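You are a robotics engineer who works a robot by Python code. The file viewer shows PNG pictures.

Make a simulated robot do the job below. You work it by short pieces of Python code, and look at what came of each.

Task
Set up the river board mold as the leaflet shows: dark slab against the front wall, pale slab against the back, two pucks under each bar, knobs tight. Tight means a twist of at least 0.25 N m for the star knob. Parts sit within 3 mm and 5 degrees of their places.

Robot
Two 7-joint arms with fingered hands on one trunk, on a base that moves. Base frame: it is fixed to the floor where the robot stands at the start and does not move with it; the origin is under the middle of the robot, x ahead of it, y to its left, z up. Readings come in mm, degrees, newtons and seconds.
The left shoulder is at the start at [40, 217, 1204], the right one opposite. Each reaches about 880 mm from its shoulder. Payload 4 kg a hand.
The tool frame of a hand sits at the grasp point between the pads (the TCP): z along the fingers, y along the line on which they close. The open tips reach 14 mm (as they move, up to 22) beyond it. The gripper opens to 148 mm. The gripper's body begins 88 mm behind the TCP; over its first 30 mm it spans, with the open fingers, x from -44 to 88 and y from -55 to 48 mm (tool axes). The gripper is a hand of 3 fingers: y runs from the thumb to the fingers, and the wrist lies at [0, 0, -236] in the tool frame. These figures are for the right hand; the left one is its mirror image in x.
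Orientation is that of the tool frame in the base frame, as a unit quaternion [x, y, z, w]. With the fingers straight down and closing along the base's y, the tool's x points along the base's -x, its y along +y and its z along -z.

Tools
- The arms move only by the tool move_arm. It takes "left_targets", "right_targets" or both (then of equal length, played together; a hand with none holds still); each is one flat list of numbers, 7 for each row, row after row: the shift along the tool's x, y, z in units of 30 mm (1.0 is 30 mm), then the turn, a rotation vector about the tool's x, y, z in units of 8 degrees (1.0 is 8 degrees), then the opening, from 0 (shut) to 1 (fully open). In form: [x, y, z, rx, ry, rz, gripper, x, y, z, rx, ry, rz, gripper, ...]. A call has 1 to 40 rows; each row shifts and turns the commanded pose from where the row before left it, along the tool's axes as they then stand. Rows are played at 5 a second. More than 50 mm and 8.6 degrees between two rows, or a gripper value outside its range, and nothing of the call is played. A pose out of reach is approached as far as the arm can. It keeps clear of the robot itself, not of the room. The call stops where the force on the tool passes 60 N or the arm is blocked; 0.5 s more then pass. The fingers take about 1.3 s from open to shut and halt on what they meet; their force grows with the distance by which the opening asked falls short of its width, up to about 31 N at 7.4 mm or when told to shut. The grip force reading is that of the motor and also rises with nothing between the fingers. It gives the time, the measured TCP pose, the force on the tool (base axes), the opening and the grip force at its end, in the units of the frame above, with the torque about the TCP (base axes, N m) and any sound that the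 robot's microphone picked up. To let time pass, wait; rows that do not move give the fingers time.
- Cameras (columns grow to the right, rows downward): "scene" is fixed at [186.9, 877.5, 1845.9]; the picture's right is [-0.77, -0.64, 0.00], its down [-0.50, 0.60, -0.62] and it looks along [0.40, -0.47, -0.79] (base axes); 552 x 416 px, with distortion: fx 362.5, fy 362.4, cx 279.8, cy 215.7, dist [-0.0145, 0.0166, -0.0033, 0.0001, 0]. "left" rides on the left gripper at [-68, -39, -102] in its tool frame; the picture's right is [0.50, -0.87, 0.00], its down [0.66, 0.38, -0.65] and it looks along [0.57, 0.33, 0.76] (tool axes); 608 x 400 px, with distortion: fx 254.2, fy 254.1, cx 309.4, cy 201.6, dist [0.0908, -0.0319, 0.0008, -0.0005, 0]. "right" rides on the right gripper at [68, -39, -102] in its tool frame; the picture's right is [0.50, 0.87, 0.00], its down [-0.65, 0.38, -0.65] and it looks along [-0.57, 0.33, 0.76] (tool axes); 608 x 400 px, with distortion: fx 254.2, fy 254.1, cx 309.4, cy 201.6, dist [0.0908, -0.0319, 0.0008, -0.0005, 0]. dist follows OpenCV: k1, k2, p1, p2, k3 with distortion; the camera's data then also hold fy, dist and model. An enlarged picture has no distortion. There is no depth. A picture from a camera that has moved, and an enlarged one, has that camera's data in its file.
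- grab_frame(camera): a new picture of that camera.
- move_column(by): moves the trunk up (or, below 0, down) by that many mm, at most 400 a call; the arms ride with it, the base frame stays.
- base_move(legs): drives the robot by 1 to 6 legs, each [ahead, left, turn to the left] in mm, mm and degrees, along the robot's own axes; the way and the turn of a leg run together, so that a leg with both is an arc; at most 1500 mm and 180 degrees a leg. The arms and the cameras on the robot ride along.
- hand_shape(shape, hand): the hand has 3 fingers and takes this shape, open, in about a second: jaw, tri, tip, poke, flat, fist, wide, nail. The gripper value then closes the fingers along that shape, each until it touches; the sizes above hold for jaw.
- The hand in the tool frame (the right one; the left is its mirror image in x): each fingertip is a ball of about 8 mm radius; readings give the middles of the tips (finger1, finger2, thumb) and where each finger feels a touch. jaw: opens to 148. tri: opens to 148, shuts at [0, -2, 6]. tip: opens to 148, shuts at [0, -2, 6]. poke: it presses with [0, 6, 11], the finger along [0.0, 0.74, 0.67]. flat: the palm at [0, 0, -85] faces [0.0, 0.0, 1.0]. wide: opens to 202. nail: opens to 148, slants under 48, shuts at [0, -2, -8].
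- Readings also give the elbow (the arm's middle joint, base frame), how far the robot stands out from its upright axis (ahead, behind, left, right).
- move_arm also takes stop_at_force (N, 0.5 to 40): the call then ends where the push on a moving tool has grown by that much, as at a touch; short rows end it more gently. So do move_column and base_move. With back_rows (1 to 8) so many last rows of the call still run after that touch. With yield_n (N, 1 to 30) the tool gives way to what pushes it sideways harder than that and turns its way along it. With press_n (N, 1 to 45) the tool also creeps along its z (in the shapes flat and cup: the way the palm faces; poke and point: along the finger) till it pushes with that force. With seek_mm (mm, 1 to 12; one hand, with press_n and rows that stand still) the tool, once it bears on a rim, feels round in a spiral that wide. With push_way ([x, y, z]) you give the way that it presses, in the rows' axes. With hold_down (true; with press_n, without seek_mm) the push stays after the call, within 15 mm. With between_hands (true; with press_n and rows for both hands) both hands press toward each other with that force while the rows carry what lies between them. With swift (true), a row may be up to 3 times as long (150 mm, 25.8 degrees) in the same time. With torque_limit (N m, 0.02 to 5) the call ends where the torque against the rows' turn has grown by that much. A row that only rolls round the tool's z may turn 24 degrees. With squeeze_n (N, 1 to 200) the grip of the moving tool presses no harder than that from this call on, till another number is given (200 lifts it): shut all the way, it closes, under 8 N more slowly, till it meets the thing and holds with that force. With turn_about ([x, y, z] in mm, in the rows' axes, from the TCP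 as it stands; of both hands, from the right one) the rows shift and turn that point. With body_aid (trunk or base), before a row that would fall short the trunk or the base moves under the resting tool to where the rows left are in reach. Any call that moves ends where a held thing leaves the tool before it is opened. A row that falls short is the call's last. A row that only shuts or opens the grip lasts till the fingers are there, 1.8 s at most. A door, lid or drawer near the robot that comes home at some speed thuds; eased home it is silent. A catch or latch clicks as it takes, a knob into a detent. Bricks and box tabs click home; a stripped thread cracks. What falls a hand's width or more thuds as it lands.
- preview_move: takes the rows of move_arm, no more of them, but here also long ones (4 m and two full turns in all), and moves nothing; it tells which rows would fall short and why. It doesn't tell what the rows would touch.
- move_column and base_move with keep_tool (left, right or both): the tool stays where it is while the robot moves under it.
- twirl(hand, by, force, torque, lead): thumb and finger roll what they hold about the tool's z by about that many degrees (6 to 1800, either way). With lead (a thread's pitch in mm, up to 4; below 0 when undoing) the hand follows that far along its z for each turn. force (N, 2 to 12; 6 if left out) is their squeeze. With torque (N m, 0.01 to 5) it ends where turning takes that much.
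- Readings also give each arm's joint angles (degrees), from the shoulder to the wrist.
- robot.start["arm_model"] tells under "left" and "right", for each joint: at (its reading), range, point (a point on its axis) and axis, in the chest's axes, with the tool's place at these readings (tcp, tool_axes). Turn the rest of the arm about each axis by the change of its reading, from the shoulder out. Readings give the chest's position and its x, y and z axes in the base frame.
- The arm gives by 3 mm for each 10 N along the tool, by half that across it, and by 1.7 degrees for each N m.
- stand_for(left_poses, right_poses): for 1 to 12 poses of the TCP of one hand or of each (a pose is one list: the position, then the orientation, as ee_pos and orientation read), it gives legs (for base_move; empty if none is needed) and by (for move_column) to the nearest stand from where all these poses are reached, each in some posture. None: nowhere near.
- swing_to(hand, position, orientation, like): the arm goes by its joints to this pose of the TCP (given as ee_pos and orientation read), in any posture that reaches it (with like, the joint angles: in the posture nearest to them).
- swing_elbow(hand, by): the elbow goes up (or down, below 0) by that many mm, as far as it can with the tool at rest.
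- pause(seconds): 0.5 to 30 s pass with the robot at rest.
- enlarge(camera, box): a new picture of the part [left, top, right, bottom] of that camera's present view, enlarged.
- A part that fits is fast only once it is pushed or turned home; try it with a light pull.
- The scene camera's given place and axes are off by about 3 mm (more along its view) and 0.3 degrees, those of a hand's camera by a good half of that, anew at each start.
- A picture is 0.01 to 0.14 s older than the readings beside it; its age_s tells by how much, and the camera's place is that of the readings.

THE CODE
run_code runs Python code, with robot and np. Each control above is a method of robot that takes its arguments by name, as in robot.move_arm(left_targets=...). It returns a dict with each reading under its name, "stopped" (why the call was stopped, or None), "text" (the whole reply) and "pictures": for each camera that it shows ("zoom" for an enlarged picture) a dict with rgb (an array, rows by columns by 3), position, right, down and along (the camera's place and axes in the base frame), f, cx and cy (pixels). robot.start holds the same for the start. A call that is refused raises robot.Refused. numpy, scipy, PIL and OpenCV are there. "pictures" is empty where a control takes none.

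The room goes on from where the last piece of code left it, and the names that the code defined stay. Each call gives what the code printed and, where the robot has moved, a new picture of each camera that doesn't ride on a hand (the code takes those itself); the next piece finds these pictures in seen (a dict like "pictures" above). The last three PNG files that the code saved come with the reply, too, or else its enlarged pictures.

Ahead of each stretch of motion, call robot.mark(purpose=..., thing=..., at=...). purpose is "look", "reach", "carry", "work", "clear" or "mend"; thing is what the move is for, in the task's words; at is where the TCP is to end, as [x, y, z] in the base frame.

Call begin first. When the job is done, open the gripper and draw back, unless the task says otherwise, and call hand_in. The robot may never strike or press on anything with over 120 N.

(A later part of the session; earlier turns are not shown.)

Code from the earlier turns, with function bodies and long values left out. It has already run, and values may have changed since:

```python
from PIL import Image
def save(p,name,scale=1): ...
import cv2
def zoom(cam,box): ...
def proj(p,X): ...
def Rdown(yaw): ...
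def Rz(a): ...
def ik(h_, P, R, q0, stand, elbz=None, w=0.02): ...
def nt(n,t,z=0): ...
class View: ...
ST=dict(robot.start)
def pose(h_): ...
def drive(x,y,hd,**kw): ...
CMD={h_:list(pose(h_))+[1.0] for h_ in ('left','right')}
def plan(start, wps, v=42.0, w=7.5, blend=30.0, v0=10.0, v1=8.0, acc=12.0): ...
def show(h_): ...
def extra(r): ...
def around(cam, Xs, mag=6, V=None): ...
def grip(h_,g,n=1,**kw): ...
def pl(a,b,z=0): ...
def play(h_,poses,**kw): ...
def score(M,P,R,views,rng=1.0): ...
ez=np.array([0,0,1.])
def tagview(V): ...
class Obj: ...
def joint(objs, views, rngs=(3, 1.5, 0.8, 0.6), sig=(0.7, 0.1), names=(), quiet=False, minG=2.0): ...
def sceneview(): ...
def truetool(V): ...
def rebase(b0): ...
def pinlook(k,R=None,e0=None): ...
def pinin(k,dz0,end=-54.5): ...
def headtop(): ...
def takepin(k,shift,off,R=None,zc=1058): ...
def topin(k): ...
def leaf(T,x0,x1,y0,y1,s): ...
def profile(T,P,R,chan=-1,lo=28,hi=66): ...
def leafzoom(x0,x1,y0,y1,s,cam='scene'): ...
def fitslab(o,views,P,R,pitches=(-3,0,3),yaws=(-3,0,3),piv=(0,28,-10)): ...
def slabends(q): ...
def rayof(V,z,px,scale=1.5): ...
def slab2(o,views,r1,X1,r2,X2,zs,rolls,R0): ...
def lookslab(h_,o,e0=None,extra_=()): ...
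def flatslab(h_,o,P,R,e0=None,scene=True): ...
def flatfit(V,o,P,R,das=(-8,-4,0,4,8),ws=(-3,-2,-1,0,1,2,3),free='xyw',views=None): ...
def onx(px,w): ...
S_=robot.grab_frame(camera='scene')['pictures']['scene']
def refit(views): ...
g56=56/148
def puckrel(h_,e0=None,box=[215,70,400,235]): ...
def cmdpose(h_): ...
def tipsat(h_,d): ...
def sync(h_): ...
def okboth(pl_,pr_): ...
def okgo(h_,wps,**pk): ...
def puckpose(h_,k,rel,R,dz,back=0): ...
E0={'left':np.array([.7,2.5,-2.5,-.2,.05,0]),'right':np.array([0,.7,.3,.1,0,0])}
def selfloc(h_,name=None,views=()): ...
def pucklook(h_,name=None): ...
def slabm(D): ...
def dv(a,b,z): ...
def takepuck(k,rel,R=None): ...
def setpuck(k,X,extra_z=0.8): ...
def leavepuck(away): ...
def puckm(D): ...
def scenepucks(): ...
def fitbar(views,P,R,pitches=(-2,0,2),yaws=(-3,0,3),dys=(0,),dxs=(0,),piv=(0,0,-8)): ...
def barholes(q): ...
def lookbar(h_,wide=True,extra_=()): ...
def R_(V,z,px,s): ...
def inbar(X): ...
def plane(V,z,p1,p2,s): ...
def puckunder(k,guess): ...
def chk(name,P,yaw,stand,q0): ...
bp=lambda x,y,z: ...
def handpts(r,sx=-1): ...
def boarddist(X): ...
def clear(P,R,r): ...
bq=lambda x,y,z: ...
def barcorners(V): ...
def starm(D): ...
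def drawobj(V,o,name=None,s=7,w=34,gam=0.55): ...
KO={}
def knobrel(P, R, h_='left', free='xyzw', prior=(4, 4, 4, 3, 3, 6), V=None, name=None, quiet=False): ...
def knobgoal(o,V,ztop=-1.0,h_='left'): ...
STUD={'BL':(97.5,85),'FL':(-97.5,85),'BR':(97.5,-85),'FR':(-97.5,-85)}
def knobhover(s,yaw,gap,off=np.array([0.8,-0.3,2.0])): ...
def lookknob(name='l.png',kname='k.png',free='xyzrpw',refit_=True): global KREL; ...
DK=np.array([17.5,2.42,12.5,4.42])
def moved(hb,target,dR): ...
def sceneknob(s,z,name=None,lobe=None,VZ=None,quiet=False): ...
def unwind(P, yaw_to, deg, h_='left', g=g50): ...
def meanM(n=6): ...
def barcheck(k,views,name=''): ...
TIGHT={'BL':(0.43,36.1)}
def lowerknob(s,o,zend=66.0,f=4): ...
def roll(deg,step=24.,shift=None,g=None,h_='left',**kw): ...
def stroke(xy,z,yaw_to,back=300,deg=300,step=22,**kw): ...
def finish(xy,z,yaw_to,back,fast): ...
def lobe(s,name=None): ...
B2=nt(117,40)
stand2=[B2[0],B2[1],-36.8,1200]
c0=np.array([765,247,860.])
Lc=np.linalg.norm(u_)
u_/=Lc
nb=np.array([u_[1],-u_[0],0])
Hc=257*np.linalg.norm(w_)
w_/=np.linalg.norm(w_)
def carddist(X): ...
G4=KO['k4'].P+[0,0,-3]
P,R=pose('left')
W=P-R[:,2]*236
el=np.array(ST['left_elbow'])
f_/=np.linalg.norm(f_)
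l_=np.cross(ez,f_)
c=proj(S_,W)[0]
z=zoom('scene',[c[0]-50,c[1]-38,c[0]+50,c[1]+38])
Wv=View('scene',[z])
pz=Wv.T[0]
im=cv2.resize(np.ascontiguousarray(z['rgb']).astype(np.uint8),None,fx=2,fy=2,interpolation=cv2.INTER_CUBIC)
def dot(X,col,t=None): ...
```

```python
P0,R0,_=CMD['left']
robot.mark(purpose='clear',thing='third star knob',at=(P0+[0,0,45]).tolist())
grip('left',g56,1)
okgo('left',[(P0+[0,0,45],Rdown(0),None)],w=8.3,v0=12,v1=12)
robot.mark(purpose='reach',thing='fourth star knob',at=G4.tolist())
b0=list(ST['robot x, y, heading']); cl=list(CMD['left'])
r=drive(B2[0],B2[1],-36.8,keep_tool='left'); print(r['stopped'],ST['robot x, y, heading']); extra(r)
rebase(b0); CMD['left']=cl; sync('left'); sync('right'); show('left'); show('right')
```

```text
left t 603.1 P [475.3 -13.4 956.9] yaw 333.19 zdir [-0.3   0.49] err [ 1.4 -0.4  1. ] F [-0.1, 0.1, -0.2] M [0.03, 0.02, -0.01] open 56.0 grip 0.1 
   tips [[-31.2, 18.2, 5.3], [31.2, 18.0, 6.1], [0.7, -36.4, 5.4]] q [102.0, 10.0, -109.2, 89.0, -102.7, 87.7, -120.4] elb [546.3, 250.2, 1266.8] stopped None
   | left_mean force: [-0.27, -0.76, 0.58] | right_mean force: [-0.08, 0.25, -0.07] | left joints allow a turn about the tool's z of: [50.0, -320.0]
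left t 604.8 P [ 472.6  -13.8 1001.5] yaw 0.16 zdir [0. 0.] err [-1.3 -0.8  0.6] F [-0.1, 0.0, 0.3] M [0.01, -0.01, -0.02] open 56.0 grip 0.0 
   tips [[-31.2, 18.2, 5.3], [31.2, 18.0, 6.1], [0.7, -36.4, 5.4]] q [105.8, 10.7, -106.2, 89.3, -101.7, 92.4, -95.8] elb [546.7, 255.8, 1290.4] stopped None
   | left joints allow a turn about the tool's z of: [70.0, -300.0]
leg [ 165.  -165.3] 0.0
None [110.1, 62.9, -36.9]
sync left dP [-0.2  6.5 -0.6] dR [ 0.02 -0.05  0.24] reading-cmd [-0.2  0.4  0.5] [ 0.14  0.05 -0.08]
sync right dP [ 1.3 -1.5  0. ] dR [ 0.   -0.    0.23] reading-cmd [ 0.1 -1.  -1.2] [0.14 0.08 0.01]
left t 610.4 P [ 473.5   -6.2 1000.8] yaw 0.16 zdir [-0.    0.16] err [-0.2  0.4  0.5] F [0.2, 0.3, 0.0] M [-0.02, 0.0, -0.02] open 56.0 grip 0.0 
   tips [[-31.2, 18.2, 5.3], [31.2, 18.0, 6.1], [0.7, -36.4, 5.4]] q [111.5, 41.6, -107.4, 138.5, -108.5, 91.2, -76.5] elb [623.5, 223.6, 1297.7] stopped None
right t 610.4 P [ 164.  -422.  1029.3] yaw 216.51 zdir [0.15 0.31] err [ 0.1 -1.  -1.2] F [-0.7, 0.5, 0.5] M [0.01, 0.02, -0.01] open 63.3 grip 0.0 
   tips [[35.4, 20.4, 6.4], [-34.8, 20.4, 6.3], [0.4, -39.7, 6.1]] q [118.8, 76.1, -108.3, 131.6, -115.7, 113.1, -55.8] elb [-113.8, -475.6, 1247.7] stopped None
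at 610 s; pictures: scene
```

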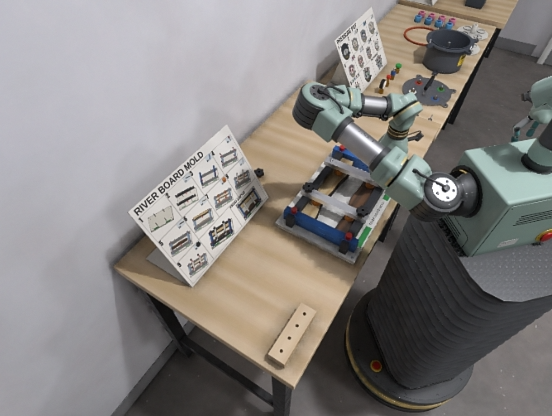

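```python
V=selfloc('left'); pt,Rt=truetool(V); print('true-cmd',(pt-CMD['left'][0]).round(1))
G4=KO['k4'].P+[-1,-0.5,-3]
wps=[(np.array([690,50,1005.]),Rdown(55),None),(np.array([860,150,975.]),Rdown(106),None),(G4+[0,-3,42],Rdown(111),None)]
poses=plan(CMD['left'],wps,blend=40,w=8.3,v1=4); H_=handpts(36)
print(len(poses),[round((carddist(H_[:,:3]@R.T+P)-H_[:,3]).min()) for P,R,g in poses])
okgo('left',wps,blend=40,w=8.3,v1=4)
o,V=knobrel(KO['k4'].P,KO['k4'].R,name='k.png')
save(robot.grab_frame(camera='left')['pictures']['left'],'l.png',2)
z=zoom('scene',[205,85,335,210]); save(z,'s.png',2)
```

```text
true-cmd [0.5 3.4 2.4]
18 [358, 346, 328, 305, 282, 261, 240, 219, 197, 169, 139, 112, 88, 69, 57, 42, 35, 33]
left t 615.2 P [870.1 177.5 921. ] yaw 110.73 zdir [-0.25  0.07] err [-2.1 -0.7  0.3] F [0.2, -0.3, 0.4] M [-0.02, -0.02, 0.02] open 56.1 grip 0.1 
   tips [[-31.2, 18.2, 5.3], [31.2, 18.0, 6.1], [0.7, -36.4, 5.4]] q [95.6, 56.3, -111.7, 54.6, -105.1, 93.2, -63.9] elb [625.3, 304.7, 1213.6] stopped None
   | left joints allow a turn about the tool's z of: [110.0, -240.0]
scores [101, 100, 100, 100] knob [871.07 180.55 878.21] in tool [-2.84  1.73 44.5 ] axis in tool (deg) [0.3 0.1] lobe dir 20.9 true-cmd [-2.9 -0.3  2.1]
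at 615 s; pictures: scene, k.png, l.png, s.png
```

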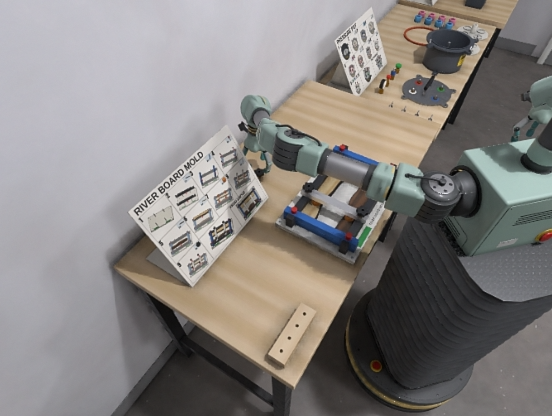

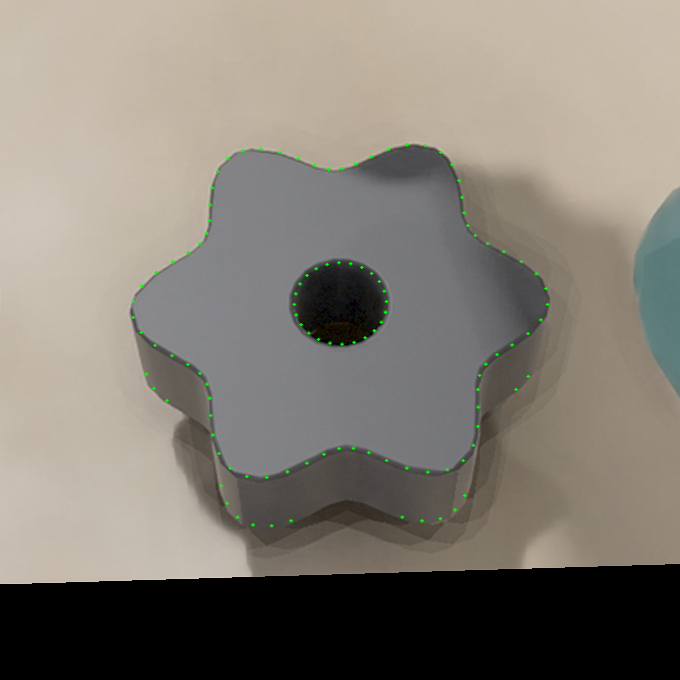

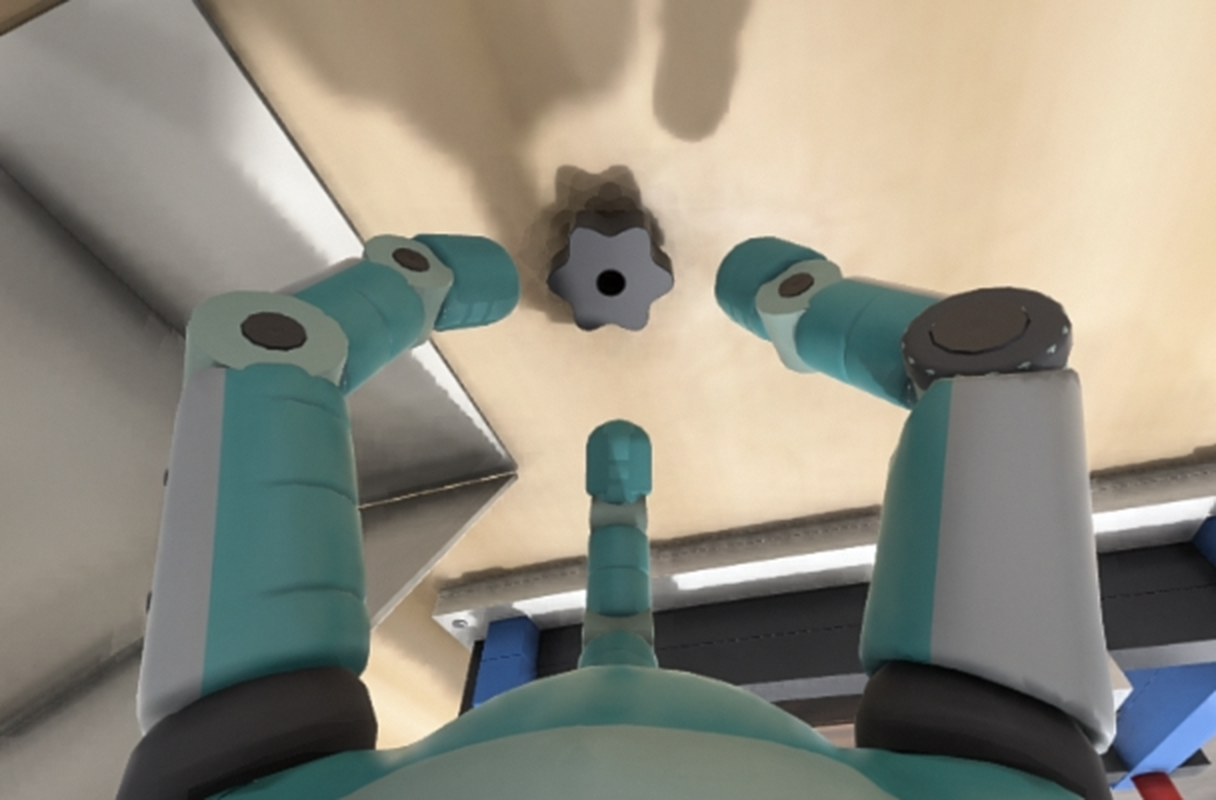

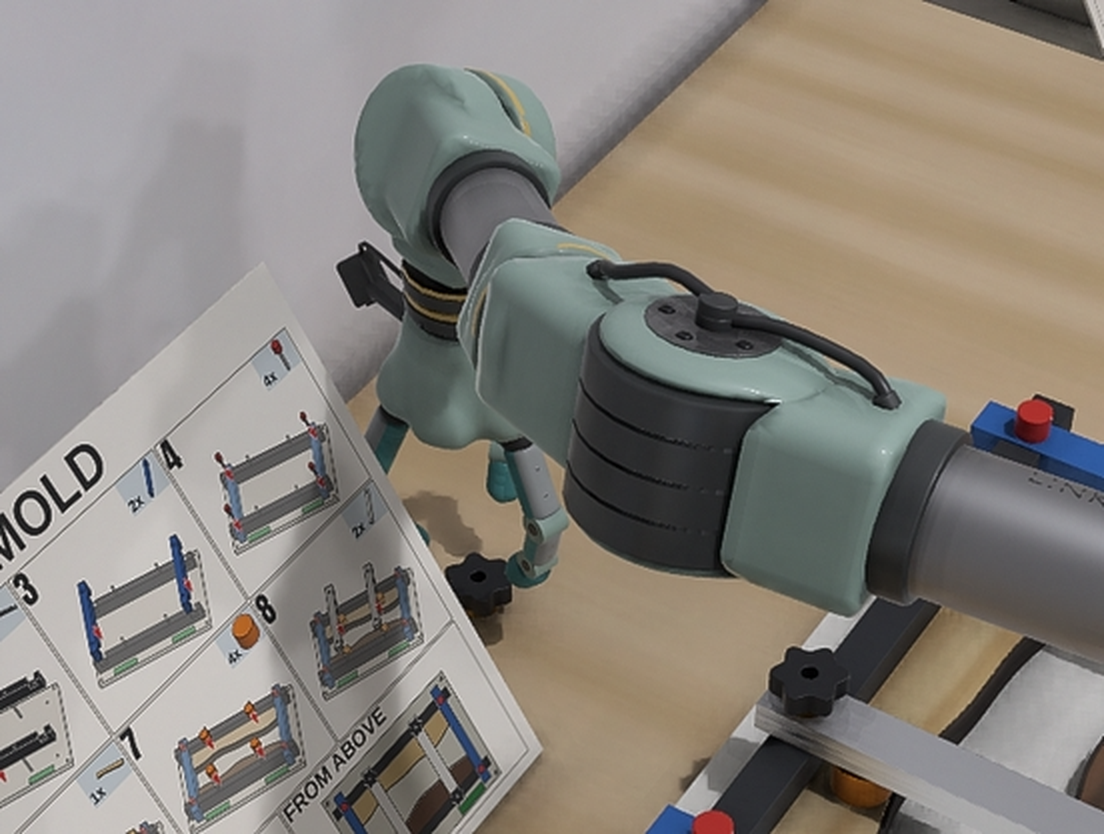

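```python
P0,R0,_=CMD['left']; G=P0+R0@np.array([-2.0,1.0,43.6]); print(G)
r=okgo('left',[(G+[0,0,20],None,None),(G,None,None)],v=14,v0=5,v1=4,acc=5,blend=8,kw=dict(stop_at_force=10) if False else {})
o,V=knobrel(KO['k4'].P,KO['k4'].R)
pt,Rt=truetool(V); rel=Rt.T@(o.P-pt); assert np.abs(rel).max()<4
G=CMD['left'][0]+R0@np.array([0,0,np.clip(rel[2]+0.5,-2,2)])
r=play('left',[[G,R0,48/148],[G,R0,0.0],[G,R0,0.0]],squeeze_n=15)
o,V=knobrel(o.P,o.R,free='xyzrpw',name='k.png'); pt,Rt=truetool(V); KREL=(Rt.T@(o.P-pt),Rt.T@o.R)
b=ST['robot x, y, heading']; stand=[b[0],b[1],b[2],ST['chest position'][2]]
for y in(270,290,310): chk('BR',pl(97.5,-85,100),y,stand,[80,50,-80,105,-130,110,150])
```

```text
[873.66758878 179.86626614 877.06938288]
left t 616.8 P [873.3 180.5 879.2] yaw 110.73 zdir [-0.25  0.07] err [-0.4  0.6  2.1] F [-0.3, -0.6, -0.3] M [0.02, 0.01, -0.04] open 56.1 grip 0.1 
   tips [[-31.2, 18.2, 5.3], [31.2, 18.0, 6.1], [0.7, -36.4, 5.4]] q [89.2, 55.0, -109.8, 51.4, -102.8, 87.9, -63.5] elb [630.6, 295.8, 1185.5] stopped None
   | left joints allow a turn about the tool's z of: [110.0, -240.0]
scores [83, 83, 82, 82] knob [871.71 179.85 879.41] in tool [-1.24  0.97 -0.63] axis in tool (deg) [0.4 0.1] lobe dir 20.8 true-cmd [-2.8 -1.4  1.7]
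left t 618.8 P [873.  181.3 877.9] yaw 110.73 zdir [-0.25  0.07] err [-0.7  1.4  0.7] F [-0.3, -0.1, 0.7] M [-0.03, -0.02, 0.0] open 30.7 grip 14.9 
   tips [[-19.0, 10.8, 5.0], [17.8, 9.9, 4.9], [0.6, -22.7, 5.9]] q [89.3, 55.2, -109.9, 51.9, -102.9, 87.8, -63.2] elb [628.2, 299.8, 1188.4] stopped None
   | left_mean force: [-0.1, 0.17, 0.01] | left_touch: [[-13.6, 7.9, 4.9], [13.9, 8.1, 4.9], [0.5, -17.6, 5.1]] | right_mean force: [0.29, -0.21, 0.01] | left joints allow a turn about the tool's z of: [110.0, -240.0]
scores [69, 69, 69, 69] knob [871.49 179.46 880.63] in tool [-1.48 -1.02 -1.41] axis in tool (deg) [0.9 1.2] lobe dir 20.8 true-cmd [-3.9  0.   2. ]
BR 270 err 0.0 [  86.   54.  -82.  106. -130.  117.  140.] elbow [ 633.  291. 1190.]
BR 290 err 0.0 [  86.   54.  -82.  106. -130.  117.  160.] elbow [ 633.  291. 1190.]
BR 310 err 0.2 [  74.   52.  -65.  106. -144.  132.  170.] elbow [ 631.  283. 1147.]
at 619 s; pictures: scene, k.png
```

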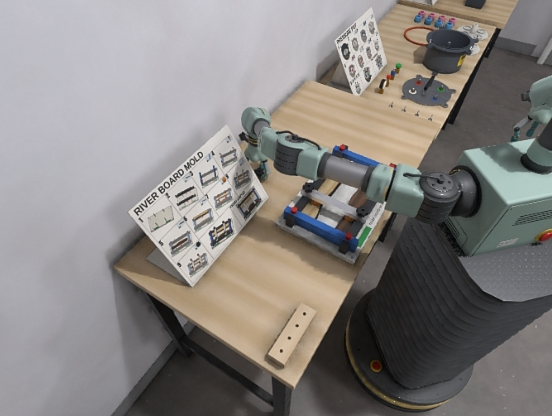

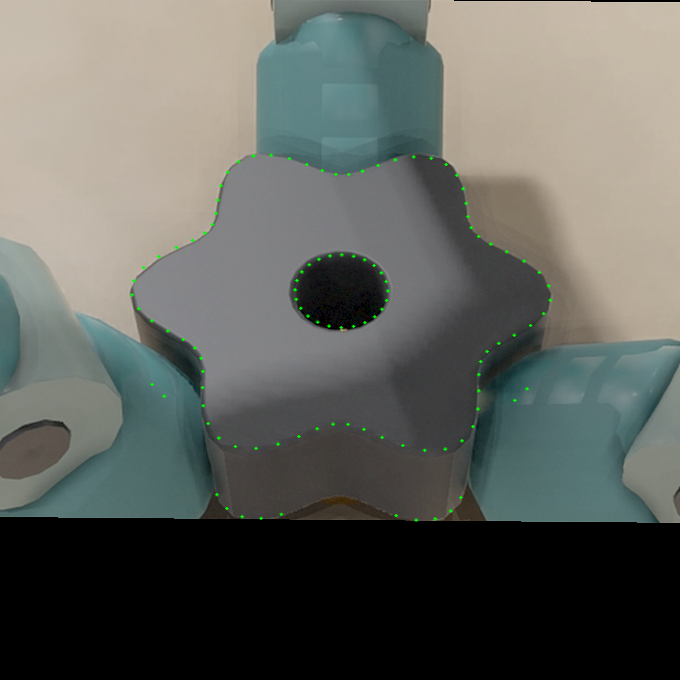

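```python
P0=CMD['left'][0]; H,RH=knobhover('BR',296,5,off=np.array([2.0,1.0,2.3])); print(H)
wps=[(P0+[0,-6,30],Rdown(113),None),(np.array([830,105,975.]),Rdown(160),None),(np.array([745,45,1000.]),Rdown(230),None),(H+[12,5,18],Rdown(290),None),(H,RH,None)]
poses=plan(CMD['left'],wps,blend=40,w=8.3,v1=4); H_=handpts(22); dmin=[round((carddist(H_[:,:3]@R.T+P)-H_[:,3]).min()) for P,R,g in poses]; print(len(poses),dmin); assert min(dmin)>18
robot.mark(purpose='carry',thing='fourth star knob',at=H.tolist())
okgo('left',wps,blend=40,v1=4,w=8.3)
o,V=lookknob()
```

```text
[668.55335019  13.39996035 976.70736799]
27 [27, 35, 46, 57, 57, 64, 76, 83, 85, 89, 97, 109, 124, 141, 159, 172, 177, 183, 189, 197, 206, 216, 227, 239, 247, 250, 251]
left t 624.7 P [667.6  12.8 977.8] yaw 296.02 zdir [0.03 0.36] err [-1.  -0.6  1.1] F [0.3, 0.8, 0.5] M [-0.04, -0.02, -0.01] open 30.4 grip 15.2 
   tips [[-19.0, 10.8, 5.0], [19.3, 10.5, 4.6], [0.6, -22.7, 5.9]] q [91.6, 54.2, -90.0, 106.3, -124.9, 111.2, 168.8] elb [628.9, 290.1, 1211.3] stopped None
   | left_touch: [[-13.9, 9.2, 4.4], [13.7, 7.8, 4.7], [-0.3, -17.6, 4.8]] | left joints allow a turn about the tool's z of: [350.0, -30.0]
  view err [[1.69, 3.44, -1.93, -0.36, -0.19, 0.11]] [('l', 'plate', 8, 8), ('l', 'back', 45, 31), ('l', 'blueR', 22, 22), ('l', 'pale', 24, 21), ('l', 'bar1', 17, 15), ('l', 'bar2', 10, 7)]
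scores [79, 79, 79, 79] knob [666.84  14.6  980.44] in tool [-1.25 -0.88 -1.12] axis in tool (deg) [1. 0.] lobe dir 26.1 true-cmd [-0.2  1.   2.6]
  knob top [ 95.57 -84.8  102.83] [-161.92   -0.74   -0.17] hub bottom [ 95.29 -84.82  81.33] axis tilt a,b [0.76 0.07]
at 625 s; pictures: scene, l.png, k.png
```

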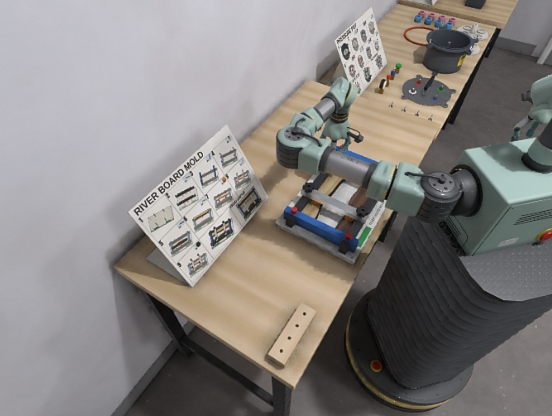

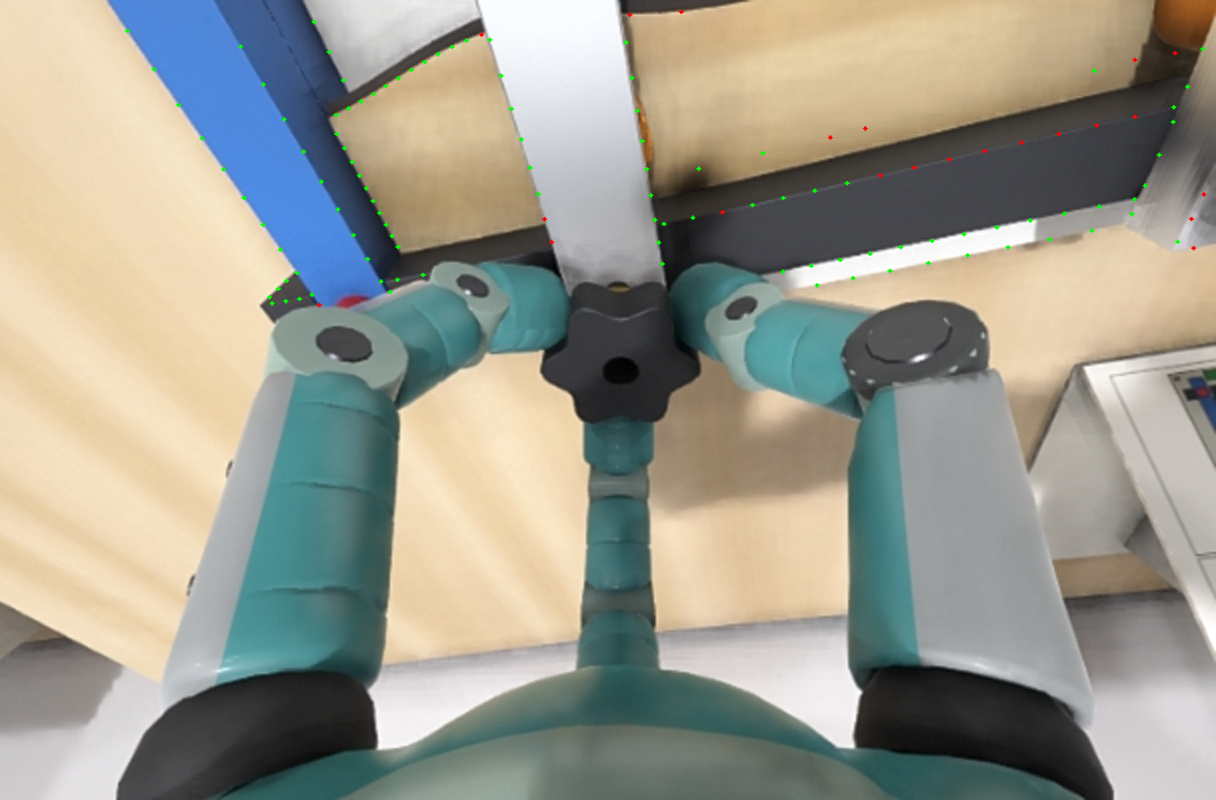

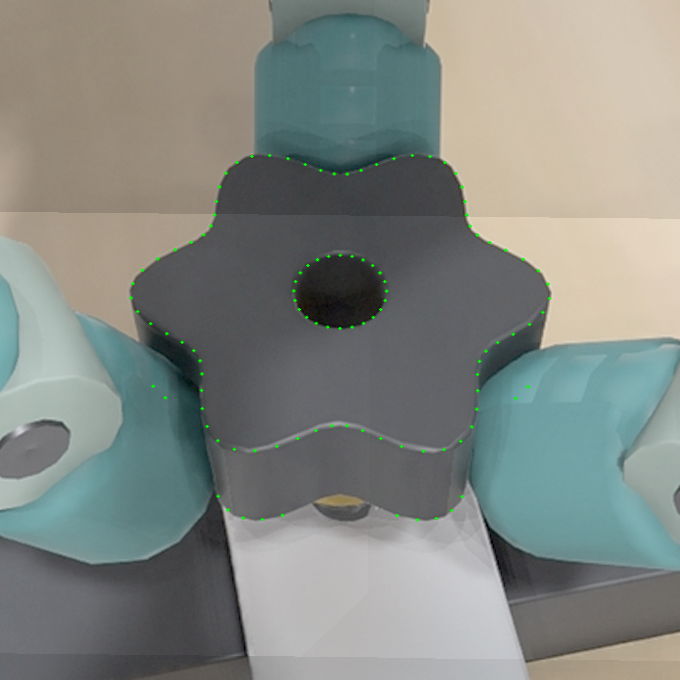

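```python
STUD['BR']=(97.9,-85.0)
r=lowerknob('BR',o,f=4)
STUD['BR']=(97.5,-85)
o,V=lookknob(name=None)
```

```text
[ 2.61  0.19 -2.83] [  2.61   0.19 -15.33]
left t 627.3 P [668.4  12.2 962.8] yaw 295.88 zdir [-0.08  0.33] err [-2.8 -1.4  1.4] F [-1.6, -0.2, 1.1] M [-0.04, 0.01, 0.04] open 30.3 grip 15.0 
   tips [[-19.0, 10.8, 5.0], [18.6, 9.7, 4.5], [0.6, -22.7, 5.9]] q [91.3, 54.2, -91.8, 105.6, -124.3, 108.3, 169.4] elb [629.3, 295.4, 1206.2] stopped None
   | left_touch: [[-15.0, 8.2, 5.0], [13.4, 8.2, 5.7], [0.2, -18.1, 6.5]] | left joints allow a turn about the tool's z of: [350.0, -30.0]
  view err [[0.13, 2.49, -4.02, -0.32, 0.1, -0.06]] [('l', 'plate', 7, 7), ('l', 'back', 32, 27), ('l', 'blueR', 21, 18), ('l', 'pale', 21, 21), ('l', 'bar1', 16, 14), ('l', 'bar2', 2, 1)]
scores [75, 75, 75, 75] knob [669.32  14.62 965.84] in tool [-1.69 -1.03 -1.18] axis in tool (deg) [ 0.5 -0.1] lobe dir 25.6 true-cmd [0.1 0.9 3.3]
  knob top [ 98.02 -85.12  88.22] [-162.41   -0.19   -0.19] hub bottom [ 97.93 -85.07  66.72] axis tilt a,b [ 0.24 -0.12]
at 627 s; pictures: scene, k.png
```

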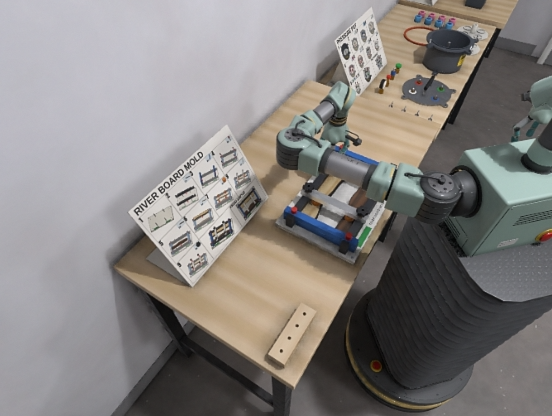

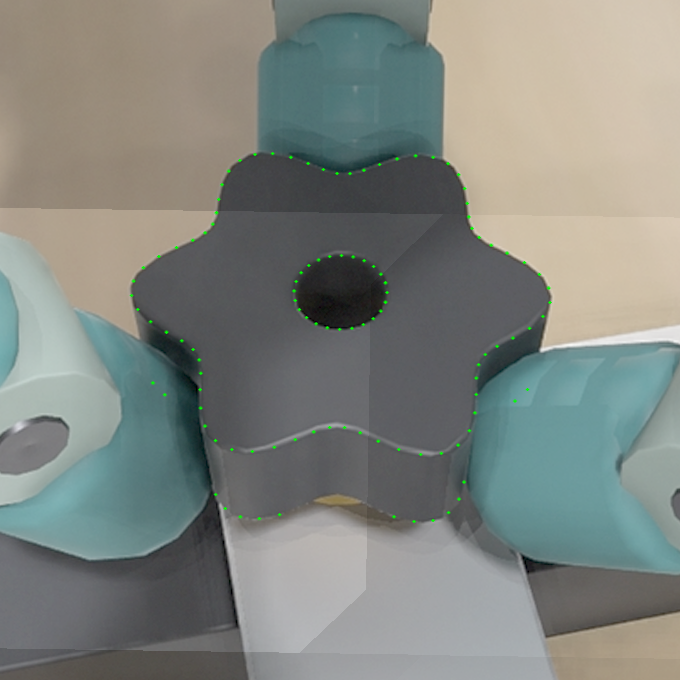

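```python
robot.mark(purpose='work',thing='fourth star knob',at=CMD['left'][0].tolist())
r=roll(336,step=22,shift=[-1.3,-0.2,0],press_n=3,torque_limit=0.15)
o,V=lookknob(name=None)
```

```text
sync left dP [-2.4 -0.1 -1.2] dR [ 0.    0.   23.98] reading-cmd [ 0.1 -0.3  1.4] [ 0.09 -0.21 -0.34]
left t 631.5 P [668.8  13.2 961.6] yaw 319.65 zdir [0.21 0.1 ] err [ 0.1 -0.3  1.4] F [0.2, 0.0, 3.0] M [0.0, -0.01, 0.06] open 30.3 grip 14.7 
   tips [[-19.0, 10.8, 5.0], [18.7, 9.4, 6.1], [0.0, -22.2, 5.4]] q [111.7, 50.6, -122.0, 106.0, -105.7, 85.7, -158.1] elb [620.8, 281.6, 1279.1] stopped None
   | left_touch: [[-14.0, 8.5, 5.2], [14.1, 7.8, 5.0], [-0.2, -17.7, 5.1]] | left joints allow a turn about the tool's z of: [10.0, -360.0]
  view err [[1.66, 4.05, -1.64, 0.28, -0.17, -0.28]] [('l', 'plate', 5, 3), ('l', 'back', 40, 26), ('l', 'blueL', 2, 1), ('l', 'blueR', 27, 19), ('l', 'pale', 40, 33), ('l', 'bar1', 13, 11), ('l', 'bar2', 28, 17)]
scores [75, 74, 74, 74] knob [669.52  15.55 964.31] in tool [-1.26 -0.54 -1.33] axis in tool (deg) [0.6 0.4] lobe dir 51.1 true-cmd [2.  2.7 2.8]
  knob top [ 98.35 -84.23  86.69] [-136.9    -0.98   -0.22] hub bottom [ 98.03 -84.42  65.2 ] axis tilt a,b [0.86 0.51]
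at 632 s; pictures: scene, k.png
```

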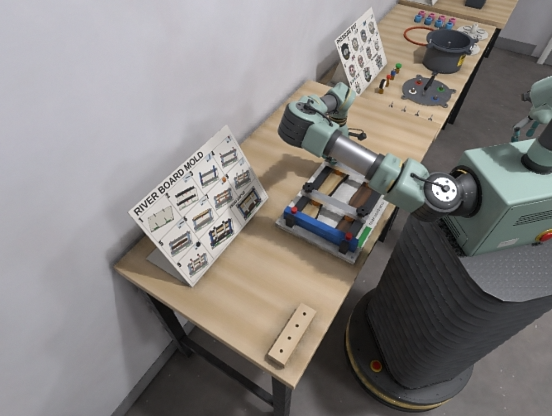

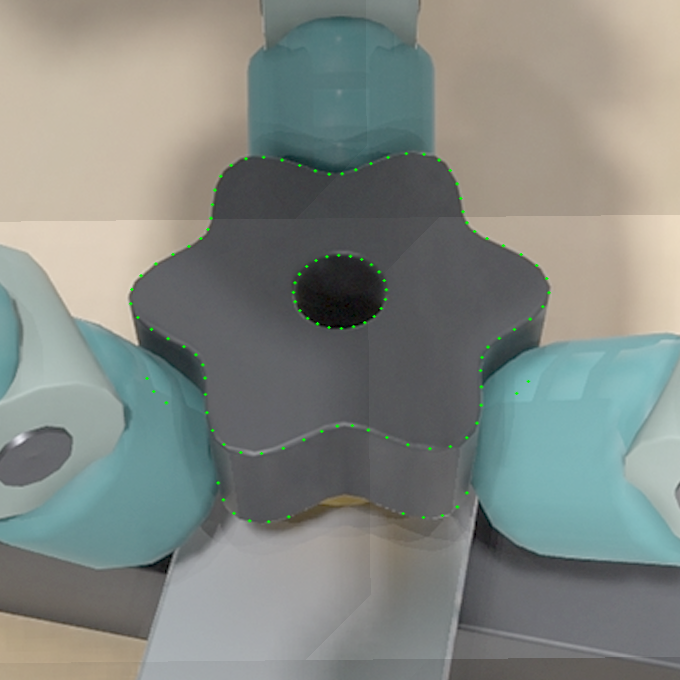

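```python
for i in range(3):
    r=stroke([669.0,13.2],961.9-1.04*i,261+i*0.5,back=300,deg=300,step=23.5)
    if r['stopped']: break
o,V=lobe('BR'); KREL=(KREL[0],truetool(V)[1].T@o.R)
o,V=lookknob(name=None,free='xyzw')
```

```text
left t 634.9 P [668.9  12.4 962.1] yaw 261.17 zdir [-0.01 -0.11] err [-0.1 -0.8  0.2] F [-0.9, 0.0, 0.1] M [-0.03, -0.02, 0.0] open 50.0 grip 0.1 
   tips [[-29.1, 17.4, 6.0], [28.6, 17.3, 6.2], [-0.9, -33.2, 5.2]] q [90.0, 54.5, -89.5, 106.0, -125.5, 109.9, 134.2] elb [628.7, 296.1, 1197.9] stopped None
   | left joints allow a turn about the tool's z of: [310.0, -60.0]
left t 636.9 P [667.7  14.4 960.9] yaw 261.05 zdir [-0.12 -0.11] err [-1.3  1.2 -1. ] F [-0.5, -0.1, 0.3] M [0.01, -0.04, 0.01] open 30.0 grip 14.9 
   tips [[-19.4, 11.6, 6.4], [19.0, 11.2, 5.7], [-0.4, -21.5, 4.7]] q [89.9, 54.5, -89.5, 106.1, -125.4, 109.8, 134.1] elb [628.0, 291.0, 1200.2] stopped None
   | left_mean force: [0.14, -0.07, -0.05] | left_touch: [[-14.2, 8.4, 5.6], [13.8, 8.8, 5.6], [-0.6, -17.2, 4.7]] | right_mean force: [0.2, -0.1, -0.05] | left joints allow a turn about the tool's z of: [310.0, -60.0]
sync left dP [-0.5 -0.1 -3. ] dR [ 0.    0.01 60.03] reading-cmd [0.5 1.  1.7] [-0.   -0.26 -0.2 ]
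left t 640.8 P [669.   14.1 960.6] yaw 320.82 zdir [ 0.26 -0.01] err [0.5 1.  1.7] F [0.3, 3.1, 2.3] M [-0.01, -0.02, 0.03] open 29.8 grip 15.4 
   tips [[-17.7, 11.1, 5.3], [18.4, 9.5, 5.8], [-0.4, -21.5, 4.7]] q [110.2, 51.2, -119.1, 106.1, -107.4, 88.0, -157.4] elb [623.9, 282.2, 1268.6] stopped None
   | left_touch: [[-14.0, 9.2, 5.9], [15.2, 8.3, 7.2], [-0.4, -16.9, 5.8]] | left joints allow a turn about the tool's z of: [10.0, -360.0]
left t 644.1 P [668.   13.4 962.6] yaw 261.62 zdir [-0.01 -0.11] err [-1.   0.2  1.7] F [0.1, -0.4, 0.1] M [-0.06, -0.01, -0.03] open 49.8 grip 0.1 
   tips [[-28.3, 16.4, 5.9], [29.0, 16.0, 5.9], [0.0, -33.2, 5.8]] q [86.1, 54.3, -84.4, 106.2, -129.0, 113.4, 132.8] elb [626.1, 295.6, 1186.2] stopped None
   | left joints allow a turn about the tool's z of: [310.0, -60.0]
left t 645.6 P [668.3  13.7 962.3] yaw 261.51 zdir [ 0. -0.] err [-0.7  0.5  1.4] F [-0.2, 0.1, -0.2] M [-0.01, -0.06, 0.01] open 28.8 grip 10.0 
   tips [[-19.7, 11.0, 6.6], [18.6, 11.0, 6.2], [-0.2, -23.2, 6.3]] q [86.1, 54.3, -84.5, 106.1, -128.9, 113.4, 132.8] elb [628.7, 291.2, 1185.1] stopped None
   | left_mean force: [0.19, 0.22, 0.13] | left_touch: [[-13.6, 7.4, 5.3], [14.2, 9.7, 6.1], [0.1, -18.0, 6.3]] | right_mean force: [-0.19, -0.1, 0.14] | left joints allow a turn about the tool's z of: [310.0, -60.0]
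sync left dP [-0.6 -0.5 -1.8] dR [ 0.02  0.01 59.92] reading-cmd [0.7 0.5 1.5] [ 0.2   0.09 -0.34]
left t 649.4 P [669.1  13.2 960.6] yaw 321.08 zdir [-0.1   0.21] err [0.7 0.5 1.5] F [1.9, 2.1, 0.8] M [0.06, -0.07, 0.02] open 29.2 grip 14.6 
   tips [[-18.1, 11.0, 5.0], [18.6, 11.0, 6.2], [0.1, -22.5, 5.5]] q [108.6, 51.5, -117.2, 105.9, -108.5, 89.5, -157.8] elb [624.3, 284.7, 1265.7] stopped None
   | left_touch: [[-13.4, 8.0, 4.9], [14.6, 8.2, 6.1], [0.1, -17.8, 5.5]] | left joints allow a turn about the tool's z of: [10.0, -360.0]
left t 652.8 P [669.7  12.8 960. ] yaw 261.98 zdir [ 0. -0.] err [ 0.7 -0.4  0.2] F [-0.6, 0.0, 0.1] M [0.01, -0.03, -0.01] open 50.5 grip 0.1 
   tips [[-29.7, 17.3, 6.7], [29.4, 17.1, 5.7], [-0.5, -32.5, 6.0]] q [82.7, 53.9, -79.9, 105.8, -132.3, 116.8, 131.1] elb [627.8, 291.0, 1174.4] stopped None
   | left joints allow a turn about the tool's z of: [310.0, -60.0]
left t 654.1 P [668.9  13.2 959.6] yaw 261.85 zdir [0.01 0.11] err [-0.1  0.  -0.2] F [-0.8, 0.8, 0.2] M [0.01, 0.02, 0.01] open 31.3 grip 14.8 
   tips [[-18.5, 12.5, 5.1], [18.5, 9.9, 5.1], [0.5, -23.1, 5.8]] q [82.7, 53.9, -80.0, 105.8, -132.3, 116.8, 131.0] elb [628.1, 289.7, 1173.9] stopped None
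   | left_mean force: [0.15, 0.27, 0.2] | left_touch: [[-15.6, 9.0, 4.5], [13.0, 7.6, 5.3], [0.0, -18.1, 5.1]] | right_mean force: [-0.02, -0.02, -0.02] | left joints allow a turn about the tool's z of: [310.0, -60.0]
sync left dP [-0.  -0.5 -1.3] dR [-0.01 -0.   59.93] reading-cmd [0.5 1.4 0.9] [ 0.47  0.11 -0.24]
left t 658.0 P [669.5  14.1 959.4] yaw 321.7 zdir [-0.1   0.46] err [0.5 1.4 0.9] F [0.1, 2.4, 0.9] M [0.03, 0.07, 0.04] open 30.2 grip 14.8 
   tips [[-19.2, 10.8, 4.4], [18.5, 9.9, 5.1], [0.1, -22.6, 5.6]] q [107.2, 51.8, -115.5, 105.6, -109.8, 90.8, -157.6] elb [624.1, 284.0, 1259.5] stopped None
   | left_touch: [[-15.1, 8.1, 5.3], [13.8, 7.9, 5.4], [-0.6, -17.5, 6.0]] | left joints allow a turn about the tool's z of: [10.0, -360.0]
scores [71, 71, 71, 71] knob [669.09  15.54 961.81] in tool [-1.58 -0.82 -0.03] axis in tool (deg) [ 0.3 -0.3] lobe dir 56.3 true-cmd [1.8 3.6 3.2]
  view err [[1.56, 3.54, -1.59, 0.11, -0.12, -0.28]] [('l', 'plate', 5, 2), ('l', 'back', 42, 28), ('l', 'blueL', 2, 1), ('l', 'blueR', 29, 22), ('l', 'pale', 38, 36), ('l', 'bar1', 15, 7), ('l', 'bar2', 31, 12)]
scores [71, 71, 71, 71] knob [669.3   15.54 961.47] in tool [-1.57 -0.8  -0.02] axis in tool (deg) [ 0.3 -0.3] lobe dir 56.5 true-cmd [2.  3.6 2.9]
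  knob top [ 98.14 -84.2   83.85] [48.52  0.4  -0.08] hub bottom [ 98.06 -84.34  62.35] axis tilt a,b [0.2  0.35]
at 658 s; pictures: scene, k.png
```

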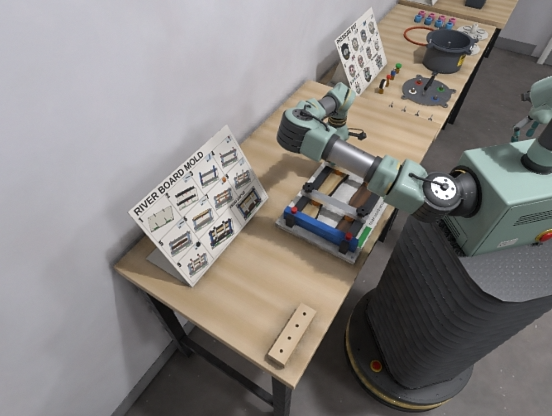

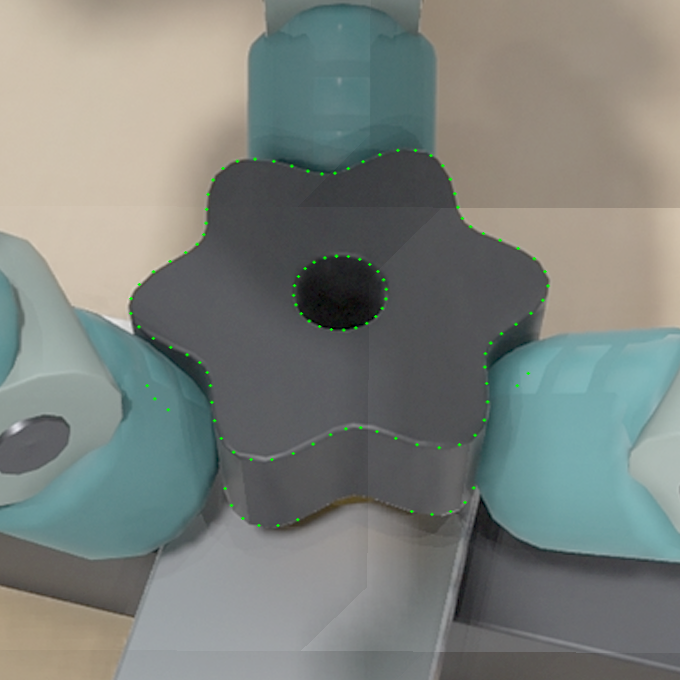

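```python
r=finish([669.0,13.4],957.9,319,357,328)
o,V=lobe('BR')
if r['stopped'] and 'torque' in r['stopped']:
    r=roll(42,step=3.5,torque_limit=0.43)
    o,V=lobe('BR',name='k.png')
```

```text
left t 663.5 P [669.1  13.6 957.4] yaw 318.93 zdir [-0.15  0.06] err [ 0.1  0.2 -0.5] F [0.1, -0.5, -0.1] M [0.03, 0.0, -0.01] open 48.3 grip 0.0 
   tips [[-28.3, 15.5, 6.2], [28.0, 16.2, 6.1], [0.2, -32.9, 5.6]] q [67.4, 50.5, -57.4, 105.8, -152.4, 137.6, 173.3] elb [620.2, 279.9, 1116.1] stopped None
   | left joints allow a turn about the tool's z of: [360.0, 0.0]
left t 665.0 P [670.3  14.6 955.7] yaw 318.93 zdir [-0.26  0.01] err [ 1.3  1.2 -2.2] F [-2.6, 0.3, 0.3] M [0.01, 0.04, 0.03] open 29.8 grip 21.8 
   tips [[-19.7, 11.4, 7.0], [18.6, 10.6, 5.3], [-0.5, -21.7, 5.2]] q [67.2, 50.4, -57.4, 105.8, -152.3, 137.5, 173.4] elb [619.5, 281.7, 1115.0] stopped None
   | left_mean force: [-0.72, 0.15, 0.22] | left_touch: [[-14.8, 7.9, 6.3], [15.3, 9.5, 5.1], [0.6, -17.8, 6.0]] | right_mean force: [0.07, -0.09, -0.23] | left joints allow a turn about the tool's z of: [360.0, 0.0]
sync left dP [-0.  -0.4 -2. ] dR [-0.07 -0.11 54.86] reading-cmd [ 0.7  1.  -0.1] [ 0.01  0.13 -0.05]
left t 670.3 P [669.7  14.  955.8] yaw 13.81 zdir [0. 0.] err [ 0.7  1.  -0.1] F [-2.7, 1.3, -0.4] M [-0.02, 0.02, 0.09] open 29.0 grip 31.3 
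   tips [[-16.7, 9.6, 4.8], [17.3, 9.5, 3.8], [-0.3, -20.3, 5.2]] q [99.7, 53.6, -104.7, 105.9, -116.5, 98.2, -108.0] elb [625.0, 291.2, 1230.3] stopped stopped in row 24 (left hand): the torque grew by the amount asked; the commanded pose is now the measured one
   | left_touch: [[-15.1, 7.2, 5.8], [14.9, 8.6, 3.6], [-0.4, -16.8, 5.1]] | left joints allow a turn about the tool's z of: [70.0, -310.0] | stopped in row 24 (left hand): the torque grew by the amount asked; the commanded pose is now the measured one
scores [72, 72, 72, 72] knob [667.92  16.79 959.95] in tool [-0.28 -0.16 -2.35] axis in tool (deg) [0.  0.1] lobe dir 48.1 true-cmd [-0.9  4.1  1.7]
sync left dP [ 0.4 -0.2  0.2] dR [  0.1    0.21 -20.49] reading-cmd [-0.9 -1.5 -0.5] [0.09 0.08 0.72]
left t 673.2 P [668.5  11.3 955.6] yaw 354.09 zdir [-0.15  0.17] err [-0.9 -1.5 -0.5] F [-2.7, -1.2, -0.1] M [-0.03, 0.01, 0.46] open 29.0 grip 31.2 
   tips [[-15.1, 9.4, 4.9], [19.3, 7.6, 4.2], [-0.3, -20.3, 5.2]] q [101.2, 53.1, -106.9, 105.6, -115.0, 96.7, -127.4] elb [626.4, 287.4, 1234.6] stopped stopped in row 7 (left hand): the torque grew by the amount asked; the commanded pose is now the measured one
   | left_touch: [[-13.2, 9.3, 5.1], [17.6, 7.2, 4.2], [1.2, -18.5, 4.7]] | left joints allow a turn about the tool's z of: [40.0, -330.0] | stopped in row 7 (left hand): the torque grew by the amount asked; the commanded pose is now the measured one
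scores [73, 73, 73, 73] knob [668.38  15.57 960.08] in tool [ 0.44 -0.39 -2.59] axis in tool (deg) [ 0.3 -0.1] lobe dir 36.1 true-cmd [-0.7  2.3  1.4]
at 673 s; pictures: scene, k.png
```

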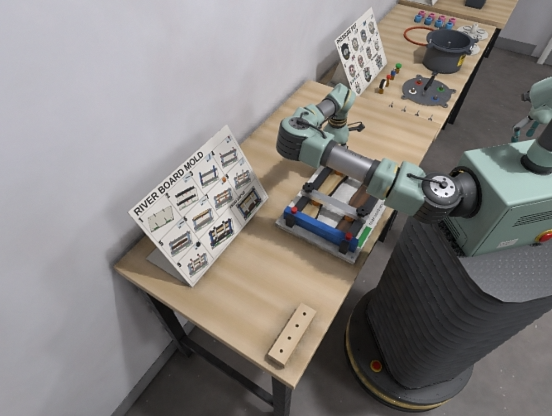

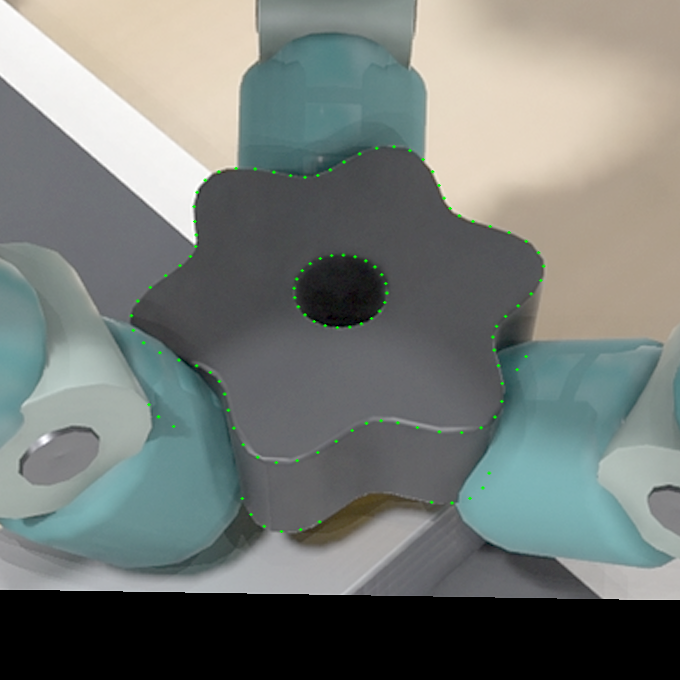

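```python
TIGHT['BR']=(0.46,36.1)
P0,R0,_=CMD['left']; End=np.array([500,-150,1080.])
robot.mark(purpose='clear',thing='fourth star knob',at=End.tolist())
play('left',[[P0+[0,0,1.5],R0,g56]])
okgo('left',[(P0+[0,0,55],None,None),(End,Rdown(15),1.0)],blend=30)
VS=sceneview()
z=zoom('scene',[270,138,410,268]); save(z,'s.png',2)
save(robot.grab_frame(camera='left')['pictures']['left'],'l.png',2)
```

```text
left t 674.1 P [669.   13.2 956.7] yaw 353.19 zdir [-0.08  0.09] err [-0.4  0.4 -0.9] F [-0.4, -0.7, 1.1] M [-0.02, 0.02, 0.0] open 46.9 grip 0.0 
   tips [[-24.1, 15.0, 4.8], [25.9, 12.7, 4.9], [0.0, -30.5, 4.9]] q [101.3, 53.1, -106.9, 105.7, -115.0, 96.8, -128.1] elb [626.4, 287.4, 1234.6] stopped None
   | left joints allow a turn about the tool's z of: [40.0, -330.0]
left t 677.0 P [ 500.5 -152.1 1078.7] yaw 14.95 zdir [0.07 0.09] err [ 0.5 -2.1 -1.3] F [0.5, -0.1, 0.7] M [0.03, -0.01, 0.03] open 147.2 grip 0.0 
   tips [[-71.9, 41.6, 5.2], [71.3, 41.3, 4.7], [0.1, -81.8, 6.4]] q [108.6, 23.8, -92.7, 105.9, -107.8, 109.6, -81.7] elb [604.1, 109.6, 1306.6] stopped None
   | left joints allow a turn about the tool's z of: [90.0, -280.0]
at 677 s; pictures: scene, s.png, l.png
```

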